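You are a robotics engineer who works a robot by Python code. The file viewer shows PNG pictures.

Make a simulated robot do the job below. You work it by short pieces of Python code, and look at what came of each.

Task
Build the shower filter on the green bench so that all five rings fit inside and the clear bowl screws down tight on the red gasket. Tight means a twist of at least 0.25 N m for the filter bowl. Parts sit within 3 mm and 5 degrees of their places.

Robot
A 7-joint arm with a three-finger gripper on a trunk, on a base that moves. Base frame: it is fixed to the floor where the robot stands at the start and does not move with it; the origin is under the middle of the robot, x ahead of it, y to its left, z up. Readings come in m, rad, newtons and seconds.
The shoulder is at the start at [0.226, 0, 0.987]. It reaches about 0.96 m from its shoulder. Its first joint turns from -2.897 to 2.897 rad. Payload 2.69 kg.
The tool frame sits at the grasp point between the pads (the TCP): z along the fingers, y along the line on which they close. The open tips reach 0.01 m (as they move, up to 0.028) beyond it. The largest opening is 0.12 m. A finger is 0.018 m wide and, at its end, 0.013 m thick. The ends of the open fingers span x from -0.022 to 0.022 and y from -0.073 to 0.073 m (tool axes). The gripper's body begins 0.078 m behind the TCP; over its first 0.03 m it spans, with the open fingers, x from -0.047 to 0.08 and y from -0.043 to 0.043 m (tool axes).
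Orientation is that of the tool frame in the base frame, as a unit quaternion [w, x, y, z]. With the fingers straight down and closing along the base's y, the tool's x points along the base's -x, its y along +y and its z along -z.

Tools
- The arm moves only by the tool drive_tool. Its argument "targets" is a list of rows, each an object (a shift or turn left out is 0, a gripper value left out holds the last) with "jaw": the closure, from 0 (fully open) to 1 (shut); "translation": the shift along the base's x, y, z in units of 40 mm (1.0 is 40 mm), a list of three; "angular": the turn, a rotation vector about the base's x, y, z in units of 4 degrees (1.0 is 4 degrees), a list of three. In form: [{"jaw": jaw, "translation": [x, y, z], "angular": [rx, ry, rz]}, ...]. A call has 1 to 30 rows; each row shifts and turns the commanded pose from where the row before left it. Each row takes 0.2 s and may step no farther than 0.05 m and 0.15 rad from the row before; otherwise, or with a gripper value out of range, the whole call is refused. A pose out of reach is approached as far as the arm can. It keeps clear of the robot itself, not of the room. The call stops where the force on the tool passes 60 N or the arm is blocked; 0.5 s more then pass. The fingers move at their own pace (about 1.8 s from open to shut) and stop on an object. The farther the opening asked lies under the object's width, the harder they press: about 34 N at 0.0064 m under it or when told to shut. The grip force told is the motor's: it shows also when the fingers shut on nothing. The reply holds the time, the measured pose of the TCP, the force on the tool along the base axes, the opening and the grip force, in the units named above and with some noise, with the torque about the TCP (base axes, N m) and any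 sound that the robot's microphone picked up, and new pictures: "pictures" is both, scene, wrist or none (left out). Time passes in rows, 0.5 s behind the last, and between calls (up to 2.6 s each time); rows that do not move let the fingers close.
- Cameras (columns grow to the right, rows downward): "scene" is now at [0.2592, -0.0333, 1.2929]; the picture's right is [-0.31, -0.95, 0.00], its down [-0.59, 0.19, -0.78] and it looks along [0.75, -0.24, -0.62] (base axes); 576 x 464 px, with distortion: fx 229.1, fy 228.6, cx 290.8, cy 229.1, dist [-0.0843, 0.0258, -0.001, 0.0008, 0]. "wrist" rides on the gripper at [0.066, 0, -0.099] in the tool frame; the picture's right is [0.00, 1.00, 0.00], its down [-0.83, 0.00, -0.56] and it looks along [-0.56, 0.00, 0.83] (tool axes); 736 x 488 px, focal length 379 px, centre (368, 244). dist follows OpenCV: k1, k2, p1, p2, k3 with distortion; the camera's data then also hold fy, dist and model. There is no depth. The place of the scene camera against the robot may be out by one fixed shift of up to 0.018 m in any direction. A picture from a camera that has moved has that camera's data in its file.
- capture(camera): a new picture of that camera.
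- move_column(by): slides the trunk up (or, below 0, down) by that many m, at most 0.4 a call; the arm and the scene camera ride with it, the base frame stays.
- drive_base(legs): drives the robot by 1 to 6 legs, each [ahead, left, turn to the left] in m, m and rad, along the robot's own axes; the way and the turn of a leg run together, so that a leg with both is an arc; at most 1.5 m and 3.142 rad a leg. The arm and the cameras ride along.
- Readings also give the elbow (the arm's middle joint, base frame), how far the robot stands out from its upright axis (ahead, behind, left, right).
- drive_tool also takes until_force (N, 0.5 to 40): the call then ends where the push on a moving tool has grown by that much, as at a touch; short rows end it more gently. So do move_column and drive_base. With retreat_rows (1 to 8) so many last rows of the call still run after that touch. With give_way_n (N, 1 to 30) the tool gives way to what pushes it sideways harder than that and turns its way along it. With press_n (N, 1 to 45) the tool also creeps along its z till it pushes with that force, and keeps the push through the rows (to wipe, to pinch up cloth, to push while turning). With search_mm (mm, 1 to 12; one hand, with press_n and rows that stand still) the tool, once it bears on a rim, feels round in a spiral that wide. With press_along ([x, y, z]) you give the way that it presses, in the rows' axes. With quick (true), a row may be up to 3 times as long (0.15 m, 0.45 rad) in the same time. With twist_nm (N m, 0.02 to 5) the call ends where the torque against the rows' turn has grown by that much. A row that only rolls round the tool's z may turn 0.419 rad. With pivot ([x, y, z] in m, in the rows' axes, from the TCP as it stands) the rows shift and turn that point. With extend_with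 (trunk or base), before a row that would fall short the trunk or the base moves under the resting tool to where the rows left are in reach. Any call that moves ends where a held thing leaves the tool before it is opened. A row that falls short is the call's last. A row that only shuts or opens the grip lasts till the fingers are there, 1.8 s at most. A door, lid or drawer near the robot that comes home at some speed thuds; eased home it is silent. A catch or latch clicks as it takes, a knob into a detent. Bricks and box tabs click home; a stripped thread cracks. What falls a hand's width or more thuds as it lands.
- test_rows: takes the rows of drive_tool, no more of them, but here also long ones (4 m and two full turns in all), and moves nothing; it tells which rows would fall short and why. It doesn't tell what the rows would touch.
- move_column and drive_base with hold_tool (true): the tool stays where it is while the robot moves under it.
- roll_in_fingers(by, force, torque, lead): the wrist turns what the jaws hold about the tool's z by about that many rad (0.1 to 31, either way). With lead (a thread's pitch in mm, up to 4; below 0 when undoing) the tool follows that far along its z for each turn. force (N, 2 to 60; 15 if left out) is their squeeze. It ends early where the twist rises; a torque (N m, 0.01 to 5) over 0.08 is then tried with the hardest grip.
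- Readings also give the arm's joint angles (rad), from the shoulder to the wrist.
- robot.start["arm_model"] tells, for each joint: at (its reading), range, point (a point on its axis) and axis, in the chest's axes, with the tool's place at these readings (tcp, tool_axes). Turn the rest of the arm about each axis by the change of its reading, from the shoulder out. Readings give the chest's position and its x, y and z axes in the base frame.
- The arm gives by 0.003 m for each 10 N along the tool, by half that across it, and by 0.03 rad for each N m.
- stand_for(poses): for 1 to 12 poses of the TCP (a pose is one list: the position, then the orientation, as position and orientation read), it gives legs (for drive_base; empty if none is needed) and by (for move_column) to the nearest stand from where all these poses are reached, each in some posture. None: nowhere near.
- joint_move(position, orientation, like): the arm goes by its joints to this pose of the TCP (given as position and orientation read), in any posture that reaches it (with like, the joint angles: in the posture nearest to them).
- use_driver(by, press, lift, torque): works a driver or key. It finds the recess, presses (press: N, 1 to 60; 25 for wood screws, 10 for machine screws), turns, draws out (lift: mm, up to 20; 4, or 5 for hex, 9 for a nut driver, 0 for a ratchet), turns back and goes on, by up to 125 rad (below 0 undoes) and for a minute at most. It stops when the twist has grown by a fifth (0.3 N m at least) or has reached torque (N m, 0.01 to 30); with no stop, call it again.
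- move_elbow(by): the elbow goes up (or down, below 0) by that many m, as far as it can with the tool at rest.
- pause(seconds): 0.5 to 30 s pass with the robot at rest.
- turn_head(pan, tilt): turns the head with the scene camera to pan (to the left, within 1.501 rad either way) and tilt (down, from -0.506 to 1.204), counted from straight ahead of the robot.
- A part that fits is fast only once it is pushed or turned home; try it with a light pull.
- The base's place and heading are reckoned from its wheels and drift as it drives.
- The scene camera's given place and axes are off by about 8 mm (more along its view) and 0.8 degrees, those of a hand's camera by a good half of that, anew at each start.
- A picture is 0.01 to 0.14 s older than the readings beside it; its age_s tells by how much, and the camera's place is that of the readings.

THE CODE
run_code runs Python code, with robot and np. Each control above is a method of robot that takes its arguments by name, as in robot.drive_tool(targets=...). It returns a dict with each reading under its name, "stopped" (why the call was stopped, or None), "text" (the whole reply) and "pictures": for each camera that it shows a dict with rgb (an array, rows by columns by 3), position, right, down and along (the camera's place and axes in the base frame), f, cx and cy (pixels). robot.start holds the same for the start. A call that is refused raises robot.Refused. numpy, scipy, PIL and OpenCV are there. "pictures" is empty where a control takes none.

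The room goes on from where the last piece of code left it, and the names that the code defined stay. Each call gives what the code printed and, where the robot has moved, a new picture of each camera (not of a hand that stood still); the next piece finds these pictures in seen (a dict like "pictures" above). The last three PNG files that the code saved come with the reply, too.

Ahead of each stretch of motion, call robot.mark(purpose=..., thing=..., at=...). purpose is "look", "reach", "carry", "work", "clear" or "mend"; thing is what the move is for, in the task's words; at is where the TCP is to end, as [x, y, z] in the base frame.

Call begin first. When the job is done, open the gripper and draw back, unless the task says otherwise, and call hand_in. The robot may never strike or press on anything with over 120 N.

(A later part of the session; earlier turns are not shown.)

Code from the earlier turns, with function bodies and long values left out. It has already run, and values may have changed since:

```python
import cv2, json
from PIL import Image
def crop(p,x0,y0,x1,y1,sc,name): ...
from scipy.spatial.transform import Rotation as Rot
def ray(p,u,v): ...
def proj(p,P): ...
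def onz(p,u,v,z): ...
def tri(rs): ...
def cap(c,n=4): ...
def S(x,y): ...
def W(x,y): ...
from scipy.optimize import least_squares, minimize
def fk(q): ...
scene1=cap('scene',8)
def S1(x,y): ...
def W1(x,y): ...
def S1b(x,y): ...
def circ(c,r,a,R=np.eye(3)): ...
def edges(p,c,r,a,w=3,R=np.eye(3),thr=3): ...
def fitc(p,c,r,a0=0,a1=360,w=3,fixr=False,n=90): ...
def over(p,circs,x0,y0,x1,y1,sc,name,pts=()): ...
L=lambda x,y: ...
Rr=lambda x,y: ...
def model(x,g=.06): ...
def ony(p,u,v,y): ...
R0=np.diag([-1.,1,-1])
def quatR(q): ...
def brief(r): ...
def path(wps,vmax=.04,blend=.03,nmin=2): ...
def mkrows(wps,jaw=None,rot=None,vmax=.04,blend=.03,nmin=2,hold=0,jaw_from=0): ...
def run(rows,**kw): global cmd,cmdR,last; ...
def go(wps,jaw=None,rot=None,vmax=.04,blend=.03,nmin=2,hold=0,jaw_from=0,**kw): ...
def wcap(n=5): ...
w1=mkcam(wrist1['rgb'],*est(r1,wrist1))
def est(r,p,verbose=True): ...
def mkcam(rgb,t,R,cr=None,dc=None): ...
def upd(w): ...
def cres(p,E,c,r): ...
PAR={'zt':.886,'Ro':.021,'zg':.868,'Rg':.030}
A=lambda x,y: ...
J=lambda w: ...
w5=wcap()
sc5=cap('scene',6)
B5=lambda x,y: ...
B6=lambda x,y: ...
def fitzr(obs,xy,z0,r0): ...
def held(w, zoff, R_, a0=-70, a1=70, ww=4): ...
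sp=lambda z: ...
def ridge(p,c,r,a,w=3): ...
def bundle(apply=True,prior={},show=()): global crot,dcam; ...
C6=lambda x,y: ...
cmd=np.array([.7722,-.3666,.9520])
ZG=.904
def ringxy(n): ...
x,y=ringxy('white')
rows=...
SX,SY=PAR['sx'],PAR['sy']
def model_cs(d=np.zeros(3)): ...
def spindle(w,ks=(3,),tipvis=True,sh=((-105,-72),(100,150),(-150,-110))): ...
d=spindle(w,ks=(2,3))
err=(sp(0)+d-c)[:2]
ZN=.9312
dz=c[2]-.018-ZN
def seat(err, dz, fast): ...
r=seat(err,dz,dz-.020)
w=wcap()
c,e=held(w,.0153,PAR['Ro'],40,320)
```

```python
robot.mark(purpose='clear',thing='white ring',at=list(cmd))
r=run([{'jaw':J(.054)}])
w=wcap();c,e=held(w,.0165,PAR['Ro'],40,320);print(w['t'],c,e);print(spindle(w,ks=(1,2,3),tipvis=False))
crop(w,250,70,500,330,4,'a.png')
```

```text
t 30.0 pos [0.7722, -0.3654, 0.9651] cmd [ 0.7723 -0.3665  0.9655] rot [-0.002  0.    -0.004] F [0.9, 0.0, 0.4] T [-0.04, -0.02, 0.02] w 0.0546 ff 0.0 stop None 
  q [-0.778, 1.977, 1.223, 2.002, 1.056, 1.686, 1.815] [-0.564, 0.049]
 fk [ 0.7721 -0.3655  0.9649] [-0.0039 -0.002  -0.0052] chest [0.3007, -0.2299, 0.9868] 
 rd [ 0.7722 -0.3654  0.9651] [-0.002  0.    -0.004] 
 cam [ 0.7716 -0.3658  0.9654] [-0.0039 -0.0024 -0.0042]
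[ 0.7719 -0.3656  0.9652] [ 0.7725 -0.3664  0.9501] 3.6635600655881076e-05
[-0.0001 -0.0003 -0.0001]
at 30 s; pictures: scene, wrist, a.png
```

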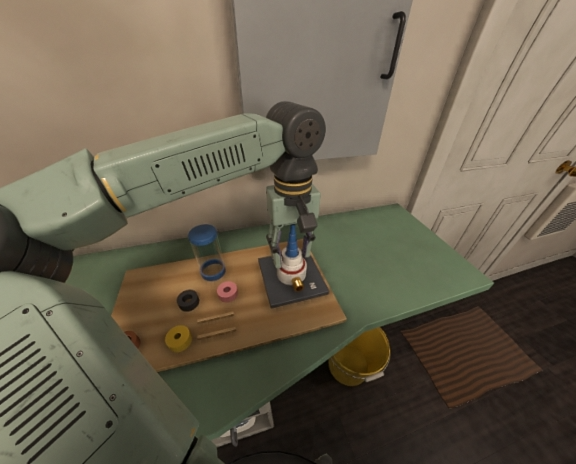

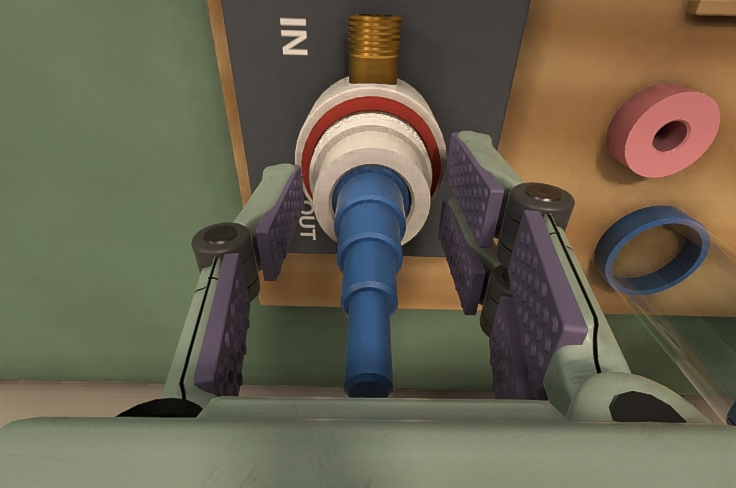

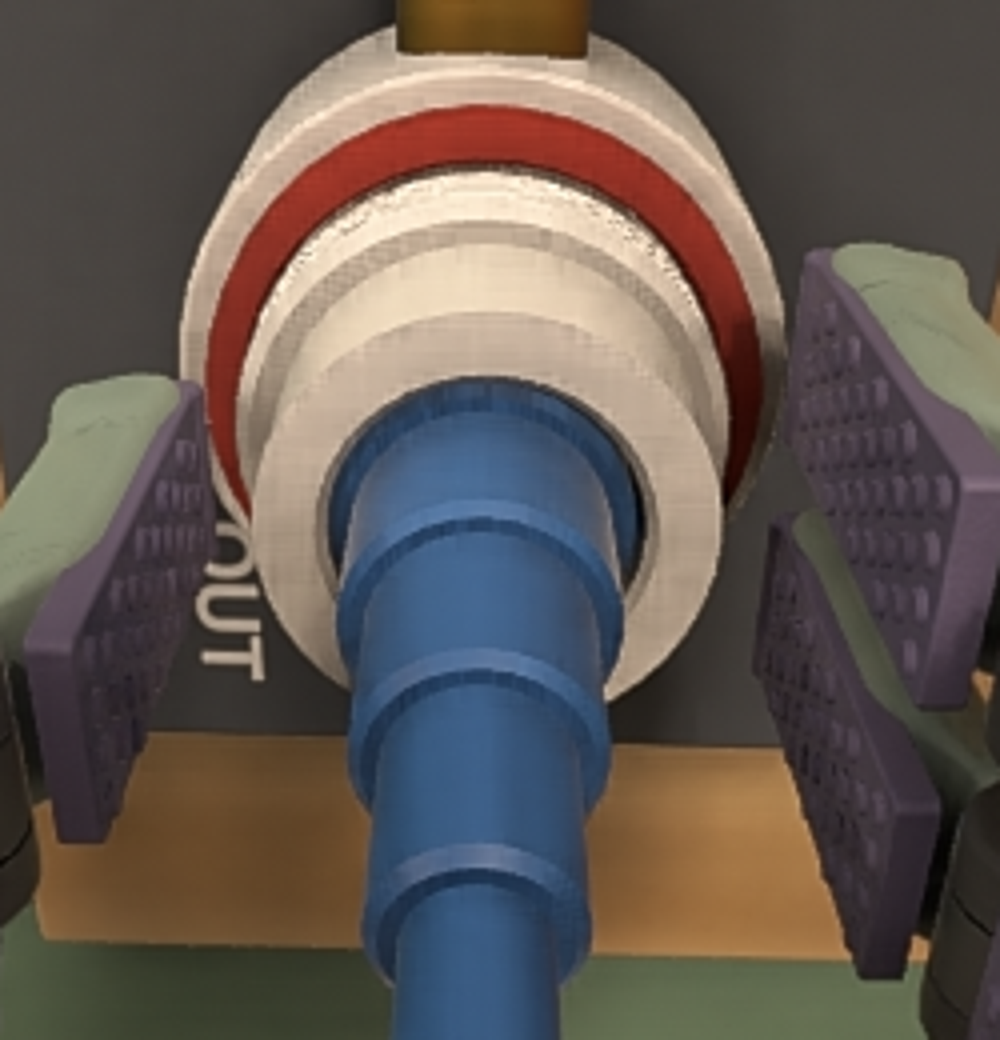

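```python
def reach(n,via=None):
    x,y=ringxy(n)
    robot.mark(purpose='reach',thing=n+' ring',at=[float(x),float(y),ZG])
    a=np.array([cmd[0],cmd[1],1.078]);b=np.array([x,y,.97]);u=(b-a)[:2]/np.linalg.norm((b-a)[:2])
    wps=[a,np.r_[a[:2]+u*.06,1.072],b if via is None else via,[x-.0003,y,ZG]]
    rows=mkrows(wps,blend=.03,vmax=.035)
    t=robot.test_rows(targets=rows)['text'];assert 'every row is in reach' in t,t
    r=run(rows);assert not r['stopped']
    w=wcap();c,e=held(w,w['t'][2]-PAR['zt'],PAR['Ro'],0,360,6);print('ring from TCP',c-w['t'],e)
    return c-w['t']
def grip_carry(n,z):
    r=run([{'jaw':J(.0375)}])
    assert .039<r['gripper_width']<.044 and r['finger_force']>6
    robot.mark(purpose='carry',thing=n+' ring',at=[SX,SY,z])
    a=np.array([cmd[0],cmd[1],.97]);b=np.array([TX,TY,1.086]);u=(b-a)[:2]/np.linalg.norm((b-a)[:2])
    r=go([a,np.r_[b[:2]-u*.06,1.082],b,[TX,TY,z]],blend=.02,vmax=.035);assert not r['stopped']
off=reach('brown');assert np.abs(off[:2]).max()<.002
TX,TY=SX-.0002,SY-.0005
grip_carry('brown',1.022)
w=wcap();c,e=held(w,-off[2],PAR['Ro'],20,340);d=spindle(w);err=(sp(0)+d-c)[:2];print(w['t'],c,c-w['t'],e,'d',d,'err',err)
over(w,model_cs(d)+[(c,PAR['Ro'])],280,60,470,300,5,'a.png')
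```

```text
t 33.9 pos [0.7006, -0.03, 0.9045] cmd [ 0.7002 -0.0308  0.904 ] rot [-0.002  0.    -0.004] F [0.0, -0.6, -0.7] T [-0.02, -0.01, 0.0] w 0.0546 ff 0.1 stop None 
  q [-1.738, 1.772, 1.227, 2.194, 1.201, 1.721, 2.621] [-0.564, 0.049]
 fk [ 0.7005 -0.0286  0.903 ] [-0.0031 -0.0004 -0.0032] chest [0.3016, -0.2302, 0.9878] 
 rd [ 0.7006 -0.03    0.9045] [-0.002  0.    -0.004] 
 cam [ 0.6995 -0.0284  0.9044] [-0.004  -0.0029 -0.0065]
ring from TCP [ 0.0001 -0.0022 -0.0163] 2.92873578219624e-05
Traceback (most recent call last):
  File "code32", line 18, in <module>
    off=reach('brown');assert np.abs(off[:2]).max()<.002
                              ^^^^^^^^^^^^^^^^^^^^^^^^^^
AssertionError
at 34 s; pictures: scene, wrist
```

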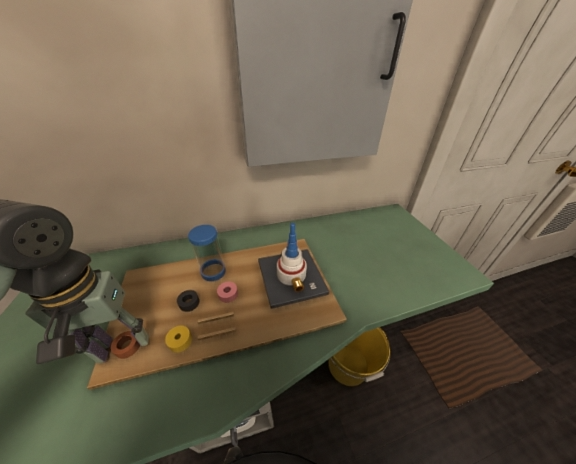

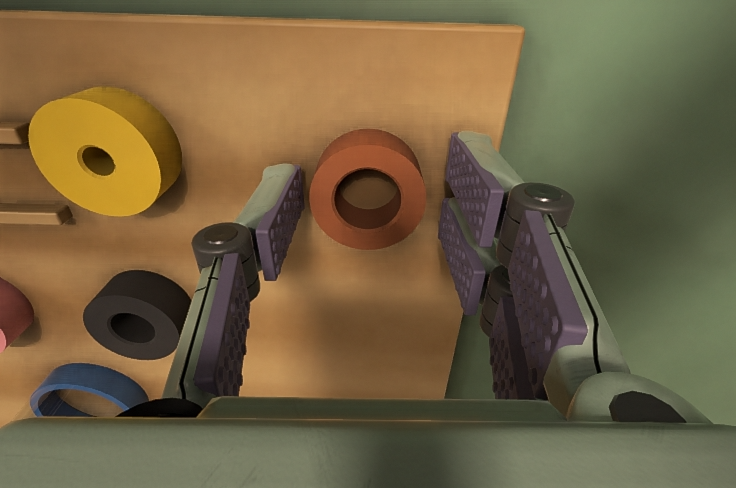

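```python
def rotfix(w):return np.array([0,0,-.0045])-Rot.from_matrix(w['R']@R0.T).as_rotvec()
def grip_carry(n,z):
    global cmd
    r=run([{'jaw':J(.0375)}])
    assert .039<r['gripper_width']<.044 and r['finger_force']>6
    w=wcap();c,e=held(w,w['t'][2]-PAR['zt'],PAR['Ro'],0,360,5);off=c-w['t'];print('in hand',off,e)
    cmd=w['t'].copy()
    robot.mark(purpose='carry',thing=n+' ring',at=[float(SX),float(SY),z])
    a=np.array([cmd[0],cmd[1],.97]);b=np.array([TX,TY,1.086]);u=(b-a)[:2]/np.linalg.norm((b-a)[:2])
    r=go([a,np.r_[b[:2]-u*.07,1.082],b,[TX,TY,z]],rot=rotfix(w),blend=.02,vmax=.035);assert not r['stopped']
    return off
TX,TY=SX-.0004,SY-.0002
off=grip_carry('brown',1.022)
w=wcap();c,e=held(w,-off[2],PAR['Ro'],20,340);d=spindle(w);err=(sp(0)+d-c)[:2];print(w['t'],c,c-w['t'],e,'d',d,'err',err)
over(w,model_cs(d)+[(c,PAR['Ro'])],280,60,470,300,5,'a.png')
```

```text
t 34.9 pos [0.6993, -0.0294, 0.9045] cmd [ 0.7002 -0.0308  0.904 ] rot [-0.002 -0.002 -0.004] F [0.3, 0.6, -0.5] T [0.01, 0.0, 0.01] w 0.0404 ff 9.8 stop None 
  q [-1.738, 1.772, 1.223, 2.194, 1.199, 1.723, 2.621] [-0.564, 0.049]
 fk [ 0.7003 -0.029   0.9042] [-0.0031 -0.0015 -0.0043] chest [0.3016, -0.2301, 0.9877] 
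 rd [ 0.6993 -0.0294  0.9045] [-0.002 -0.002 -0.004] 
 cam [ 0.7005 -0.0298  0.9053] [-0.0032 -0.0026 -0.0049]
in hand [-0.     -0.0001 -0.0165] 4.543163585076122e-05
t 38.5 pos [0.7717, -0.3697, 1.0215] cmd [ 0.7721 -0.3668  1.022 ] rot [ 0.     0.    -0.006] F [0.4, -0.4, -0.7] T [0.01, -0.02, 0.02] w 0.0404 ff 9.8 stop None 
  q [-0.757, 2.044, 1.148, 1.895, 0.977, 1.773, 1.838] [-0.564, 0.049]
 fk [ 0.7715 -0.3686  1.0206] [-0.     -0.0002 -0.0039] chest [0.3017, -0.2301, 0.9874] 
 rd [ 0.7717 -0.3697  1.0215] [ 0.     0.    -0.006] 
 cam [ 0.7713 -0.3686  1.0209] [ 0.0001 -0.0021 -0.0056]
[ 0.7715 -0.3689  1.021 ] [ 0.7715 -0.369   1.0044] [ 0.0001 -0.0001 -0.0166] 3.805565853656073e-05 d [-0.0001 -0.0002  0.0003] err [0.0008 0.0022]
at 39 s; pictures: scene, wrist, a.png
```

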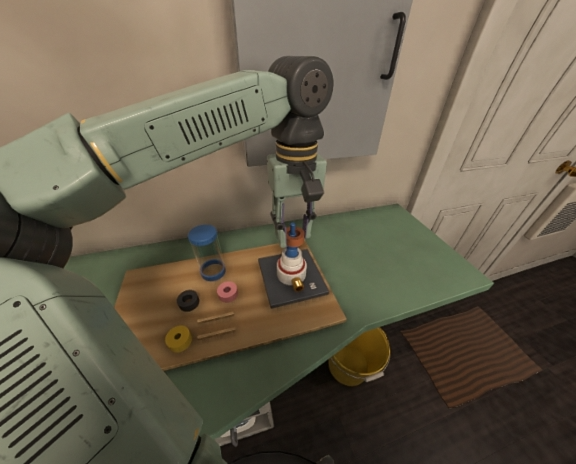

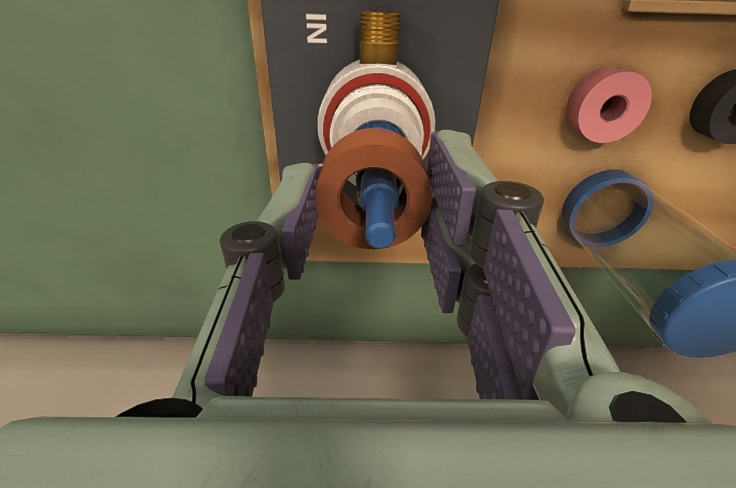

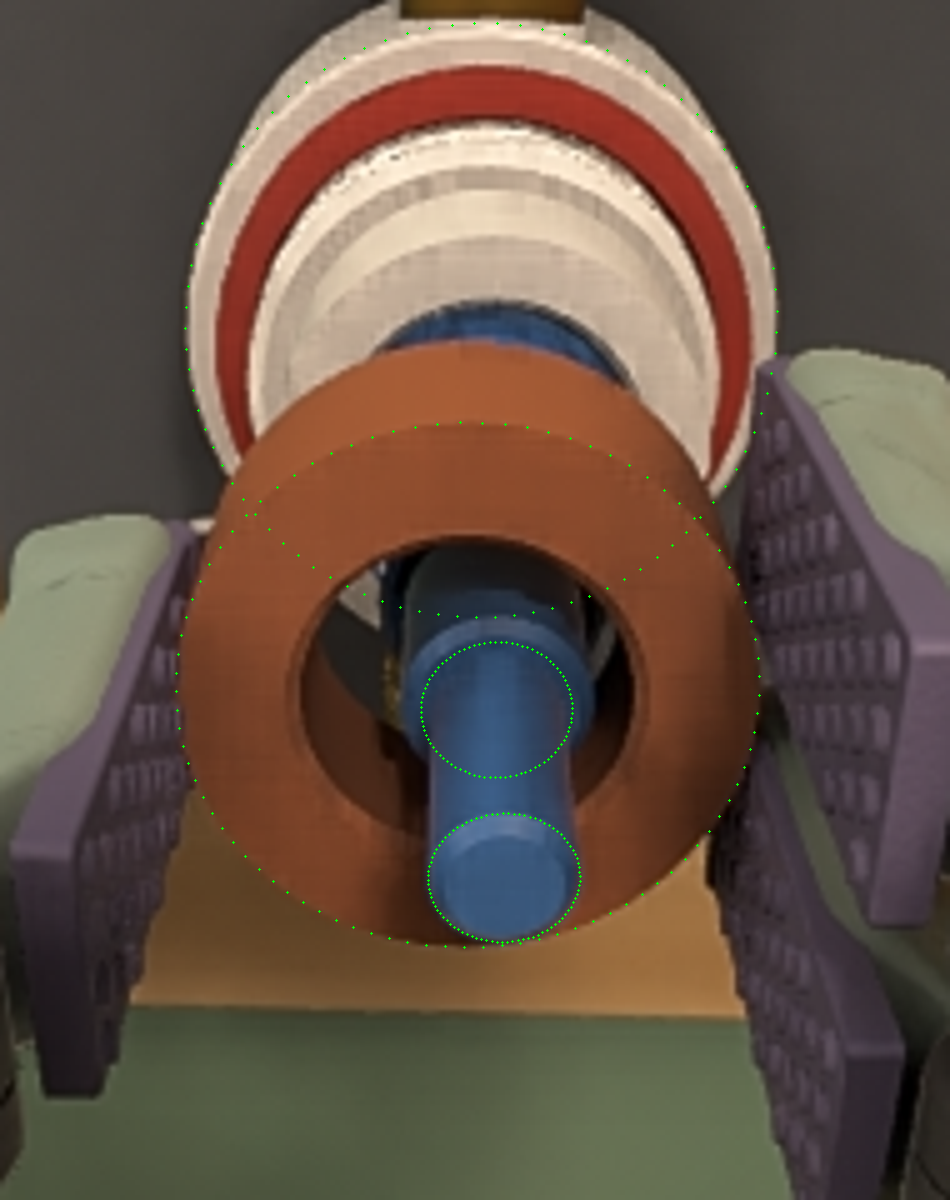

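```python
robot.mark(purpose='carry',thing='brown ring',at=[float(SX),float(SY),.985])
dz=c[2]-.018-.950;print(dz)
r=seat(err-[0,.0007],dz,dz-.020)
w=wcap();c,e=held(w,-off[2],PAR['Ro'],40,320);d=spindle(w,ks=(2,3));print(w['t'],c,c-w['t'],e,'err',(sp(0)+d-c)[:2])
crop(w,250,70,500,330,4,'a.png')
```

```text
0.03638537807853037
t 41.9 pos [0.7739, -0.3666, 0.9852] cmd [ 0.7729 -0.3654  0.985 ] rot [-0.002  0.    -0.006] F [0.5, -0.2, -0.9] T [0.02, 0.0, -0.01] w 0.0404 ff 9.6 stop None 
  q [-0.77, 1.995, 1.196, 1.965, 1.031, 1.721, 1.822] [-0.564, 0.049]
 fk [ 0.773  -0.3655  0.9838] [-0.0002  0.     -0.0028] chest [0.3017, -0.2301, 0.9874] 
 rd [ 0.7739 -0.3666  0.9852] [-0.002  0.    -0.006] 
 cam [ 0.773  -0.3673  0.9856] [-0.0013 -0.0028 -0.0069]
[ 0.7732 -0.3667  0.985 ] [ 0.7733 -0.3668  0.9685] [ 0.0001 -0.0001 -0.0165] 6.180911436317812e-05 err [-0.0007 -0.0003]
at 42 s; pictures: scene, wrist, a.png
```

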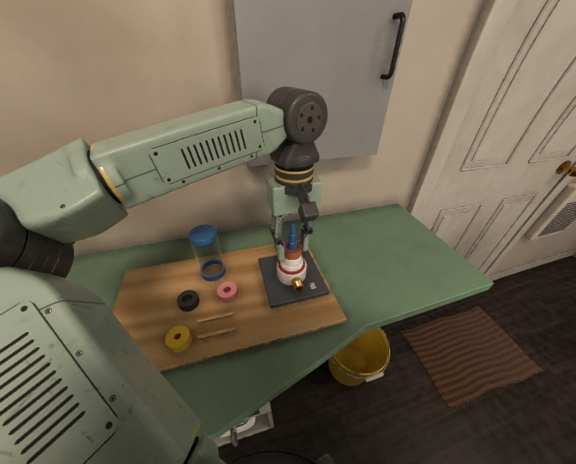

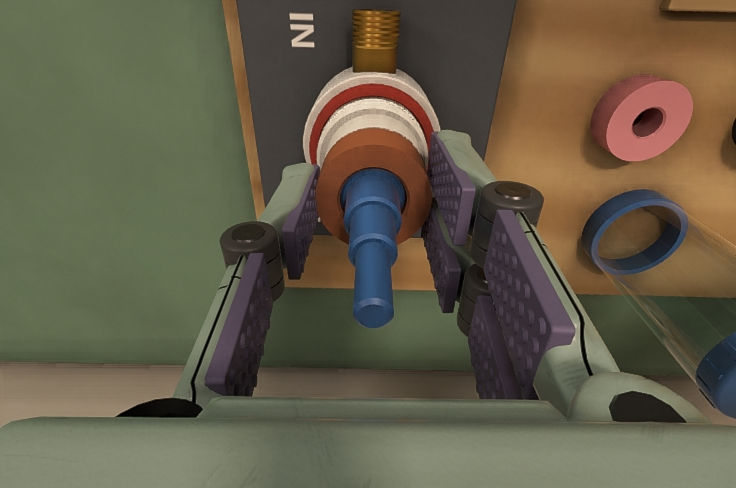

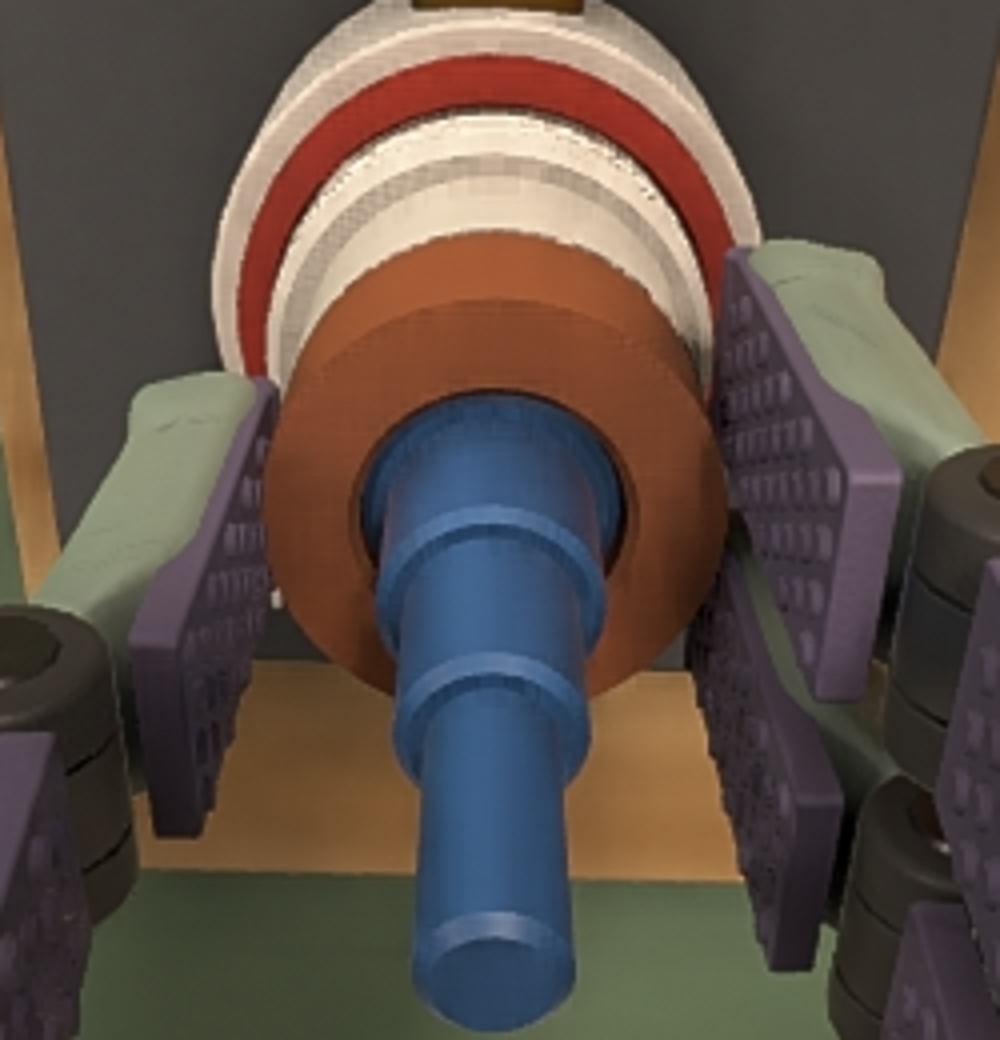

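```python
robot.mark(purpose='clear',thing='brown ring',at=list(cmd))
r=run([{'jaw':J(.054)}])
w=wcap();c,e=held(w,.0168,PAR['Ro'],40,320);print(w['t'],c,e)
def boxover(p,t,R,x0,y0,x1,y1,sc,name,sh=np.zeros(3)):
    im=np.array(Image.fromarray(np.asarray(p['rgb']).astype(np.uint8)[y0:y1,x0:x1]).resize((int((x1-x0)*sc),int((y1-y0)*sc)),Image.BICUBIC))
    for z,col in((-.078,(255,0,0)),(-.108,(0,0,255))):
        P=np.array([[-.047,-.043,z],[-.047,.043,z],[.024,.043,z],[.024,-.043,z]])@R.T+t+sh
        cv2.polylines(im,[((proj(p,P)+.5-[x0,y0])*sc).astype(np.int32)],True,col,1)
    P=np.array([[.009,-.06,.01],[-.009,-.06,.01],[.022,.06,.01],[-.022,.06,.01]])@R.T+t+sh
    for u in (proj(p,P)+.5-[x0,y0])*sc:cv2.circle(im,(int(u[0]),int(u[1])),3,(0,255,0),-1)
    Image.fromarray(im).save(name)
boxover(scene1,w1['t'],w1['R'],0,160,190,340,6,'a.png',np.array([-.004,-.005,.001]))
boxover(sc5,w5['t'],w5['R'],205,90,305,240,7,'b.png',np.array([-.004,-.005,.001]))
```

```text
t 42.7 pos [0.7739, -0.3666, 0.9852] cmd [ 0.7729 -0.3654  0.985 ] rot [-0.002  0.    -0.006] F [0.3, -0.2, -0.6] T [-0.01, 0.03, 0.02] w 0.0544 ff 0.1 stop None 
  q [-0.77, 1.995, 1.196, 1.965, 1.031, 1.721, 1.822] [-0.564, 0.049]
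 fk [ 0.773  -0.3655  0.9838] [-0.0002  0.     -0.0028] chest [0.3016, -0.2301, 0.9874] 
 rd [ 0.7739 -0.3666  0.9852] [-0.002  0.    -0.006] 
 cam [ 0.7729 -0.3674  0.9856] [-0.0013 -0.0028 -0.0069]
[ 0.7732 -0.3667  0.985 ] [ 0.7732 -0.3669  0.9686] 4.6504080403755865e-05
at 43 s; pictures: scene, wrist, a.png, b.png
```

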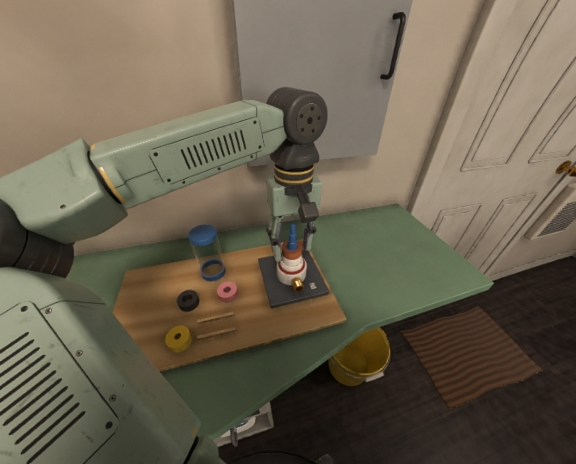

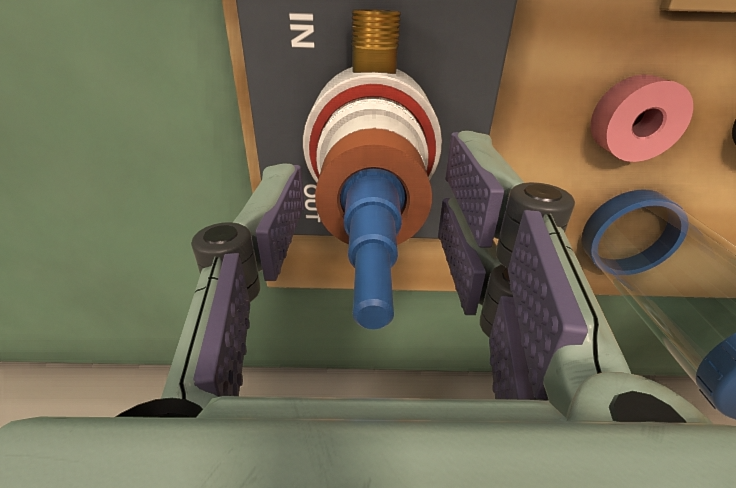

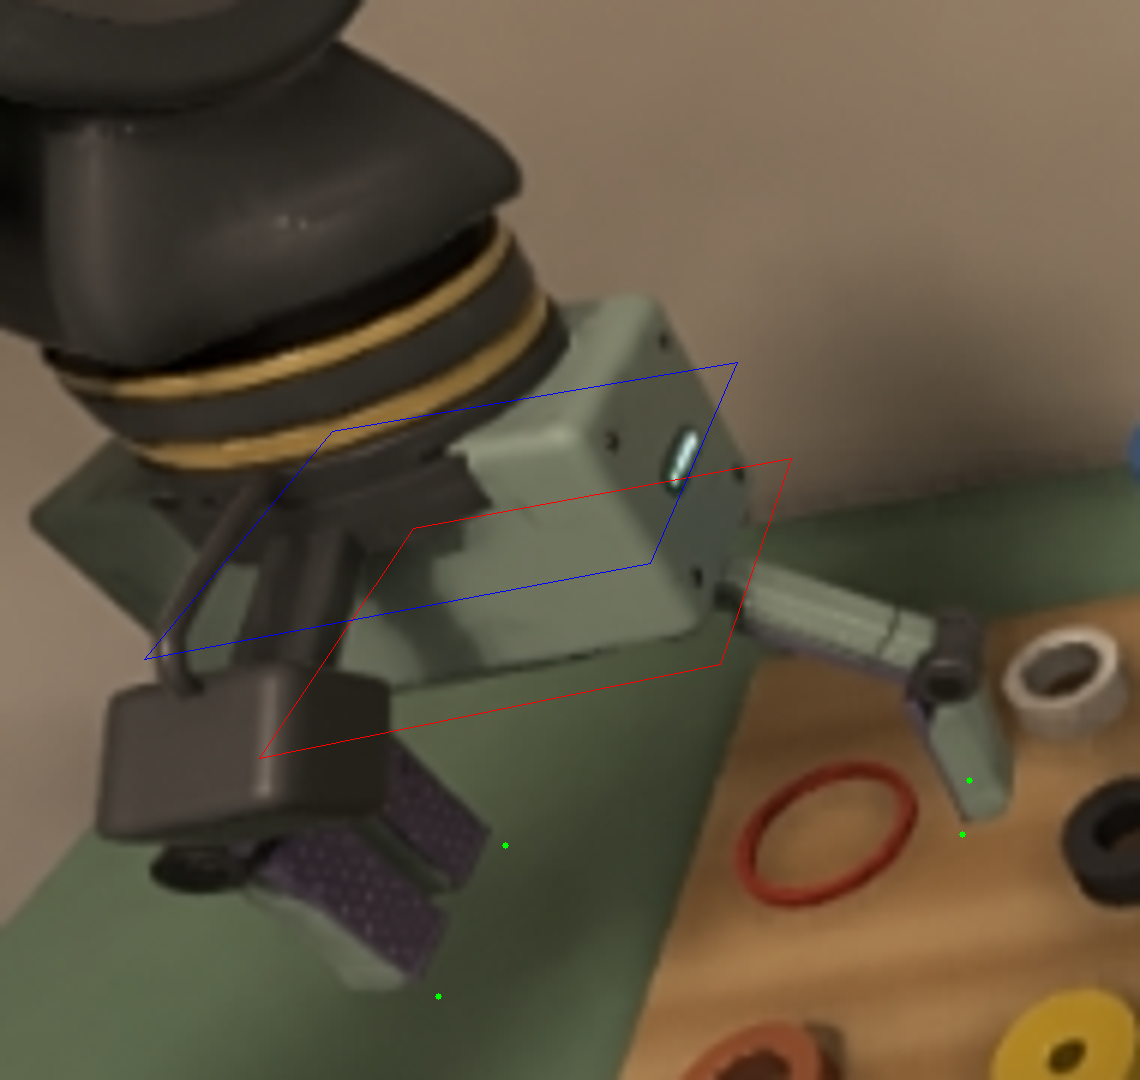

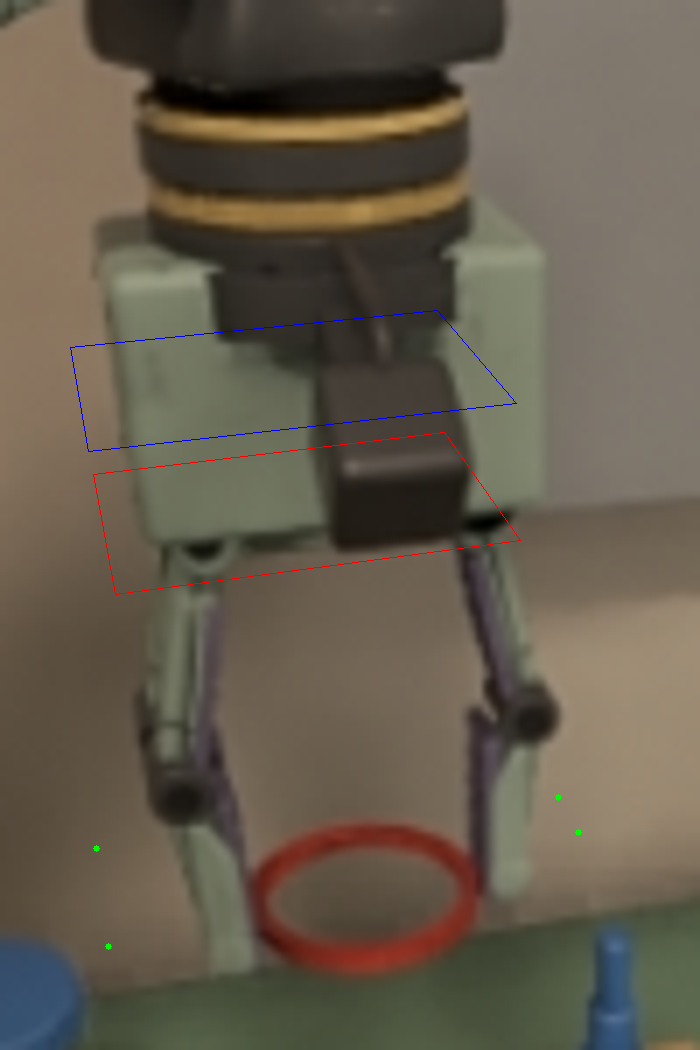

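```python
def rotto(w,yaw=0):return (Rot.from_rotvec([0,0,yaw-.0045])*Rot.from_matrix(w['R']@R0.T).inv()).as_rotvec()
rotfix=rotto
def reach(n,w,yaw=0):
    global cmd
    x,y=ringxy(n);cmd=(cmd+w['t'])/2
    robot.mark(purpose='reach',thing=n+' ring',at=[float(x),float(y),ZG])
    a=np.array([cmd[0],cmd[1],1.078]);b=np.array([x-.004,y,.98]);u=(b-a)[:2]/np.linalg.norm((b-a)[:2])
    rows=mkrows([a,np.r_[a[:2]+u*.06,1.072],b,[x-.0002,y-.0004,ZG]],rot=rotto(w,yaw),blend=.03,vmax=.035)
    t=robot.test_rows(targets=rows)['text'];assert 'every row is in reach' in t,t
    r=run(rows);assert not r['stopped']
    w=wcap();c,e=held(w,w['t'][2]-PAR['zt'],PAR['Ro'],0,360,6);print('ring from TCP',c-w['t'],e)
    return c-w['t']
def mkrows(wps,jaw=None,rot=None,vmax=.04,blend=.03,nmin=2,hold=0,jaw_from=0):
    P,u=path(wps,vmax,blend,nmin);rows=[];ur=np.clip((u-.15)/.65,0,1)
    for i in range(len(P)-1):
        row={'translation':list((P[i+1]-P[i])/.04)}
        if rot is not None:row['angular']=list(np.degrees(np.array(rot))*(ur[i+1]-ur[i])/4)
        if jaw is not None and i>=jaw_from:row['jaw']=float(jaw)
        rows.append(row)
    return rows+[{'translation':[0,0,0]}]*hold
ZG=.905
off=reach('black',w,np.radians(-20))
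```

```text
t 45.9 pos [0.7671, -0.1393, 0.9039] cmd [ 0.767  -0.1394  0.905 ] rot [ 0.004  0.004 -0.354] F [0.0, 0.3, -1.3] T [-0.01, 0.01, -0.01] w 0.0544 ff 0.0 stop None 
  q [-1.353, 1.758, 1.234, 2.147, 1.229, 1.747, 2.634] [-0.564, 0.049]
 fk [ 0.7664 -0.1394  0.9049] [ 0.0051  0.0018 -0.3519] chest [0.3012, -0.2307, 0.9886] 
 rd [ 0.7671 -0.1393  0.9039] [ 0.004  0.004 -0.354] 
 cam [ 0.765  -0.14    0.9031] [ 0.0049  0.0018 -0.3534]
ring from TCP [ 0.0012  0.0001 -0.0156] 3.486233742820352e-05
at 46 s; pictures: scene, wrist
```

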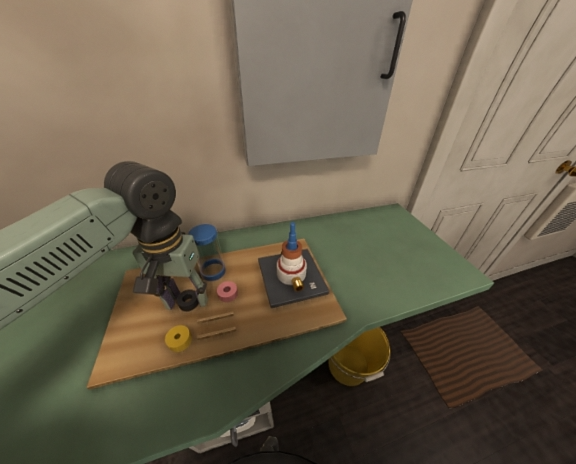

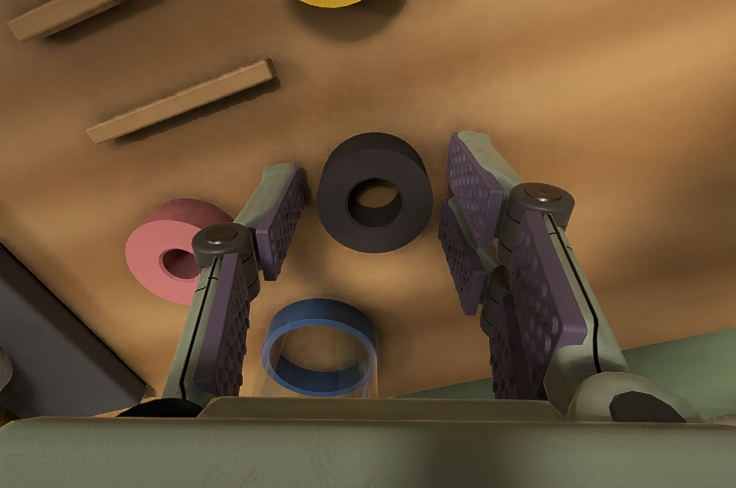

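```python
TX,TY=SX-.0004,SY+.0003
off=grip_carry('black',1.042)
w=wcap();c,e=held(w,-off[2],PAR['Ro'],-130,130);d=spindle(w,ks=());err=(sp(0)+d-c)[:2];print(w['t'],c,c-w['t'],e,'d',d,'err',err)
over(w,model_cs(d)+[(c,PAR['Ro'])],280,60,470,300,5,'a.png')
```

```text
t 47.3 pos [0.7668, -0.1392, 0.9042] cmd [ 0.767  -0.1394  0.905 ] rot [ 0.004  0.004 -0.354] F [-0.1, 0.1, 0.2] T [0.0, 0.01, 0.02] w 0.0407 ff 9.8 stop None 
  q [-1.354, 1.758, 1.234, 2.147, 1.229, 1.747, 2.634] [-0.564, 0.049]
 fk [ 0.7663 -0.139   0.9049] [ 0.0051  0.0018 -0.3509] chest [0.3011, -0.2307, 0.9886] 
 rd [ 0.7668 -0.1392  0.9042] [ 0.004  0.004 -0.354] 
 cam [ 0.7646 -0.1399  0.9035] [ 0.0048  0.0014 -0.3535]
in hand [ 0.0011 -0.0004 -0.0157] 4.6223916893718686e-05
t 50.3 pos [0.7721, -0.3671, 1.0401] cmd [ 0.7721 -0.3663  1.042 ] rot [-0.002  0.004 -0.006] F [-0.4, 0.7, 0.2] T [0.0, -0.02, 0.01] w 0.0407 ff 10.2 stop None 
  q [-0.752, 2.066, 1.126, 1.845, 0.951, 1.808, 1.859] [-0.564, 0.049]
 fk [ 0.7731 -0.3672  1.0427] [-0.0023  0.0052 -0.0058] chest [0.3012, -0.2307, 0.9891] 
 rd [ 0.7721 -0.3671  1.0401] [-0.002  0.004 -0.006] 
 cam [ 0.773  -0.3681  1.0418] [-0.0034  0.0025 -0.0081]
[ 0.7728 -0.3676  1.0416] [ 0.7738 -0.3678  1.026 ] [ 0.001  -0.0002 -0.0156] 5.109591346441969e-05 d [-0.0001 -0.0007 -0.0001] err [-0.0015  0.0005]
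at 50 s; pictures: scene, wrist, a.png
```

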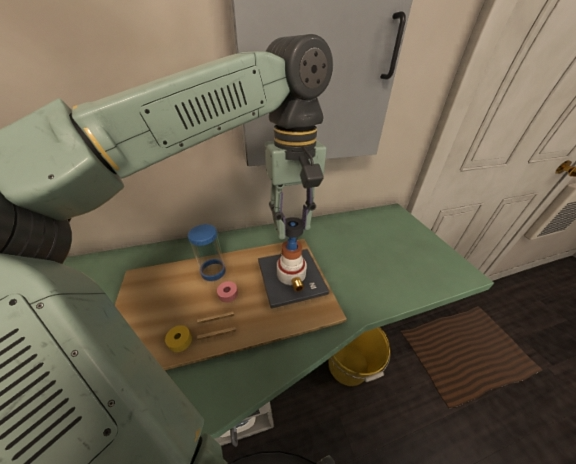

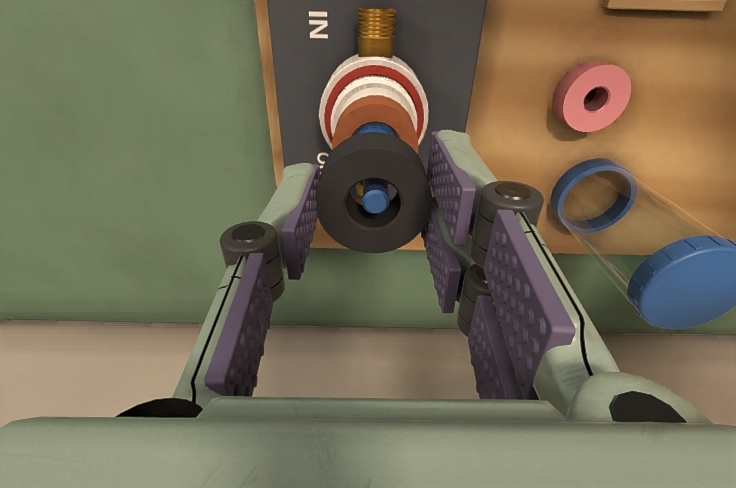

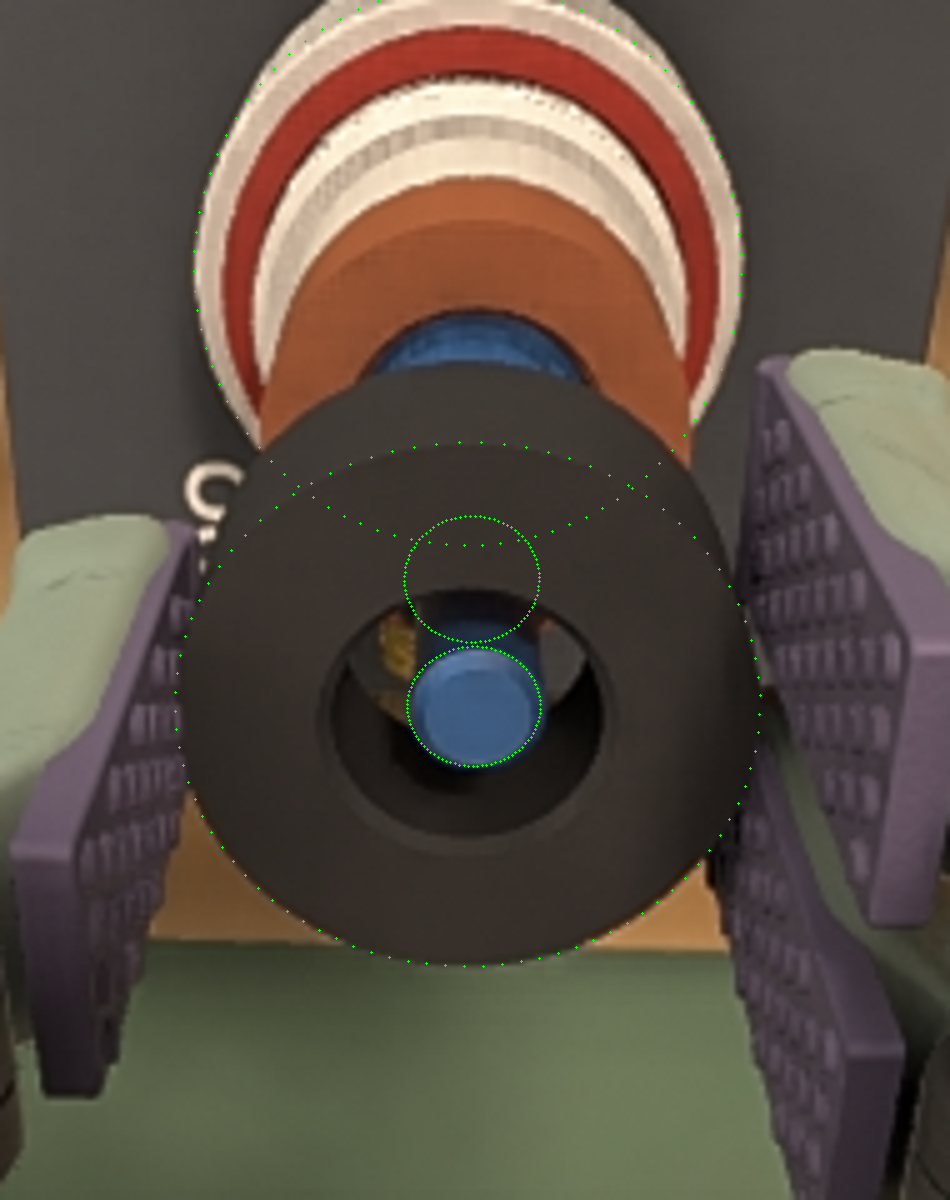

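```python
wK=w
robot.mark(purpose='carry',thing='black ring',at=[float(SX),float(SY),1.002])
dz=c[2]-.018-.9684;print(dz)
r=seat(err-[0,.0006],dz,dz-.020)
w=wcap();c,e=held(w,-off[2],PAR['Ro'],25,335);d=spindle(w,ks=(3,));print(w['t'],c,c-w['t'],e,'err',(sp(0)+d-c)[:2])
crop(w,250,70,500,330,4,'a.png')
```

```text
0.039599504306074285
t 52.9 pos [0.7708, -0.367, 1.0159] cmd [ 0.7708 -0.367   1.0159] rot [-0.002  0.004 -0.006] F [0.0, 0.0, 0.9] T [0.01, 0.01, 0.01] w 0.0407 ff 9.1 stop stopped in row 11: the force on the tool changed by as much as was asked; the commanded pose now lies on the row's line, as far along as the tool got 
  q [-0.761, 2.033, 1.154, 1.902, 0.981, 1.77, 1.841] [-0.564, 0.049]
 fk [ 0.772  -0.3665  1.0172] [-0.0015  0.0068 -0.0051] chest [0.3012, -0.2307, 0.9891] 
 rd [ 0.7708 -0.367   1.0159] [-0.002  0.004 -0.006] 
 cam [ 0.7712 -0.3669  1.0172] [-0.0011  0.0042 -0.0082]
[ 0.7713 -0.3668  1.0169] [ 0.7725 -0.3669  1.001 ] [ 0.0012 -0.0001 -0.0158] 5.0005044674606564e-05 err [-0.0006  0.0004]
at 53 s; pictures: scene, wrist, a.png
```

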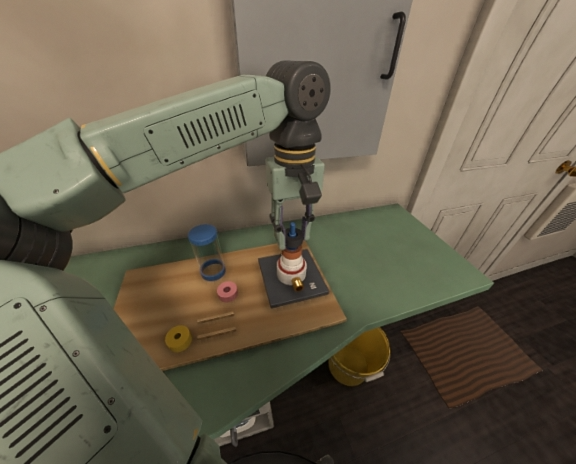

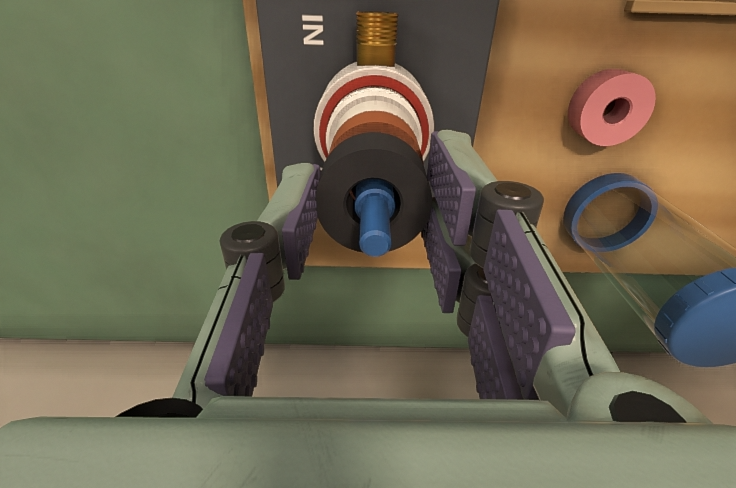

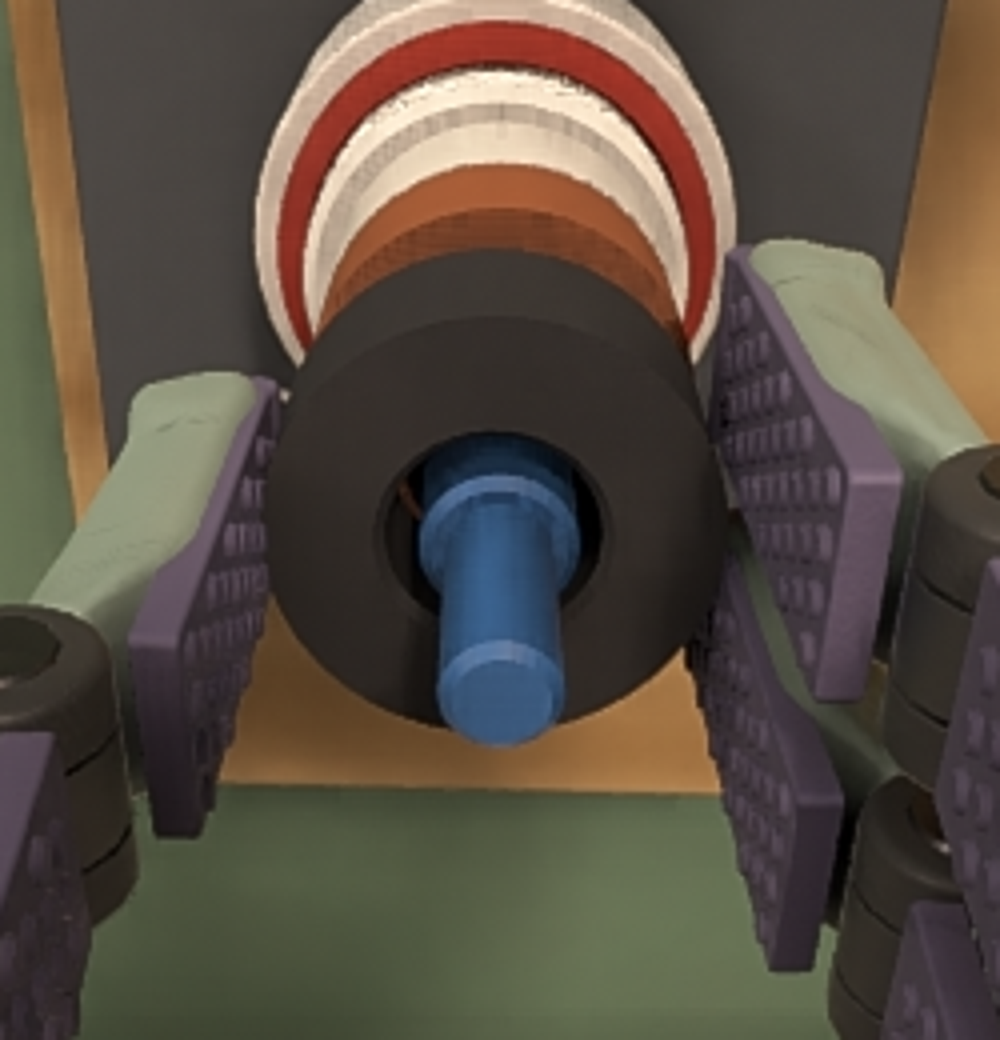

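```python
err=(sp(0)+d-c)[:2];dz=c[2]-.018-.9684;print(dz)
def finish(err,dz,uf=6):
    rest=dz-.001-.003;n=int(np.ceil(rest/.0025))
    rows=[{'translation':list(np.r_[err,-.001]/.04)}]+[{'translation':[0,0,-rest/n/.04]}]*n+[{'translation':[0,0,-.0011/.04]}]*3
    return run(rows,until_force=uf)
r=finish(err,dz)
w=wcap();c,e=held(w,-off[2],PAR['Ro'],25,335);d=spindle(w,ks=(3,));print(w['t'],c,c-w['t'],e,'err',(sp(0)+d-c)[:2])
crop(w,250,70,500,330,4,'a.png')
```

```text
0.014639738137149805
t 55.0 pos [0.7721, -0.3666, 1.0018] cmd [ 0.7702 -0.3666  1.001 ] rot [-0.002  0.004 -0.008] F [0.5, -0.8, 0.5] T [0.01, -0.01, 0.02] w 0.0407 ff 10.1 stop None 
  q [-0.766, 2.014, 1.169, 1.932, 1.002, 1.749, 1.833] [-0.564, 0.049]
 fk [ 0.7719 -0.3661  1.0035] [-0.0028  0.0042 -0.0063] chest [0.3012, -0.2307, 0.9891] 
 rd [ 0.7721 -0.3666  1.0018] [-0.002  0.004 -0.008] 
 cam [ 0.7708 -0.3663  1.0022] [-0.002   0.0038 -0.0088]
[ 0.7714 -0.3663  1.0024] [ 0.7726 -0.3664  0.9866] [ 0.0012 -0.0001 -0.0158] 5.749018431563252e-05 err [-0.0002 -0.0002]
at 55 s; pictures: scene, wrist, a.png
```

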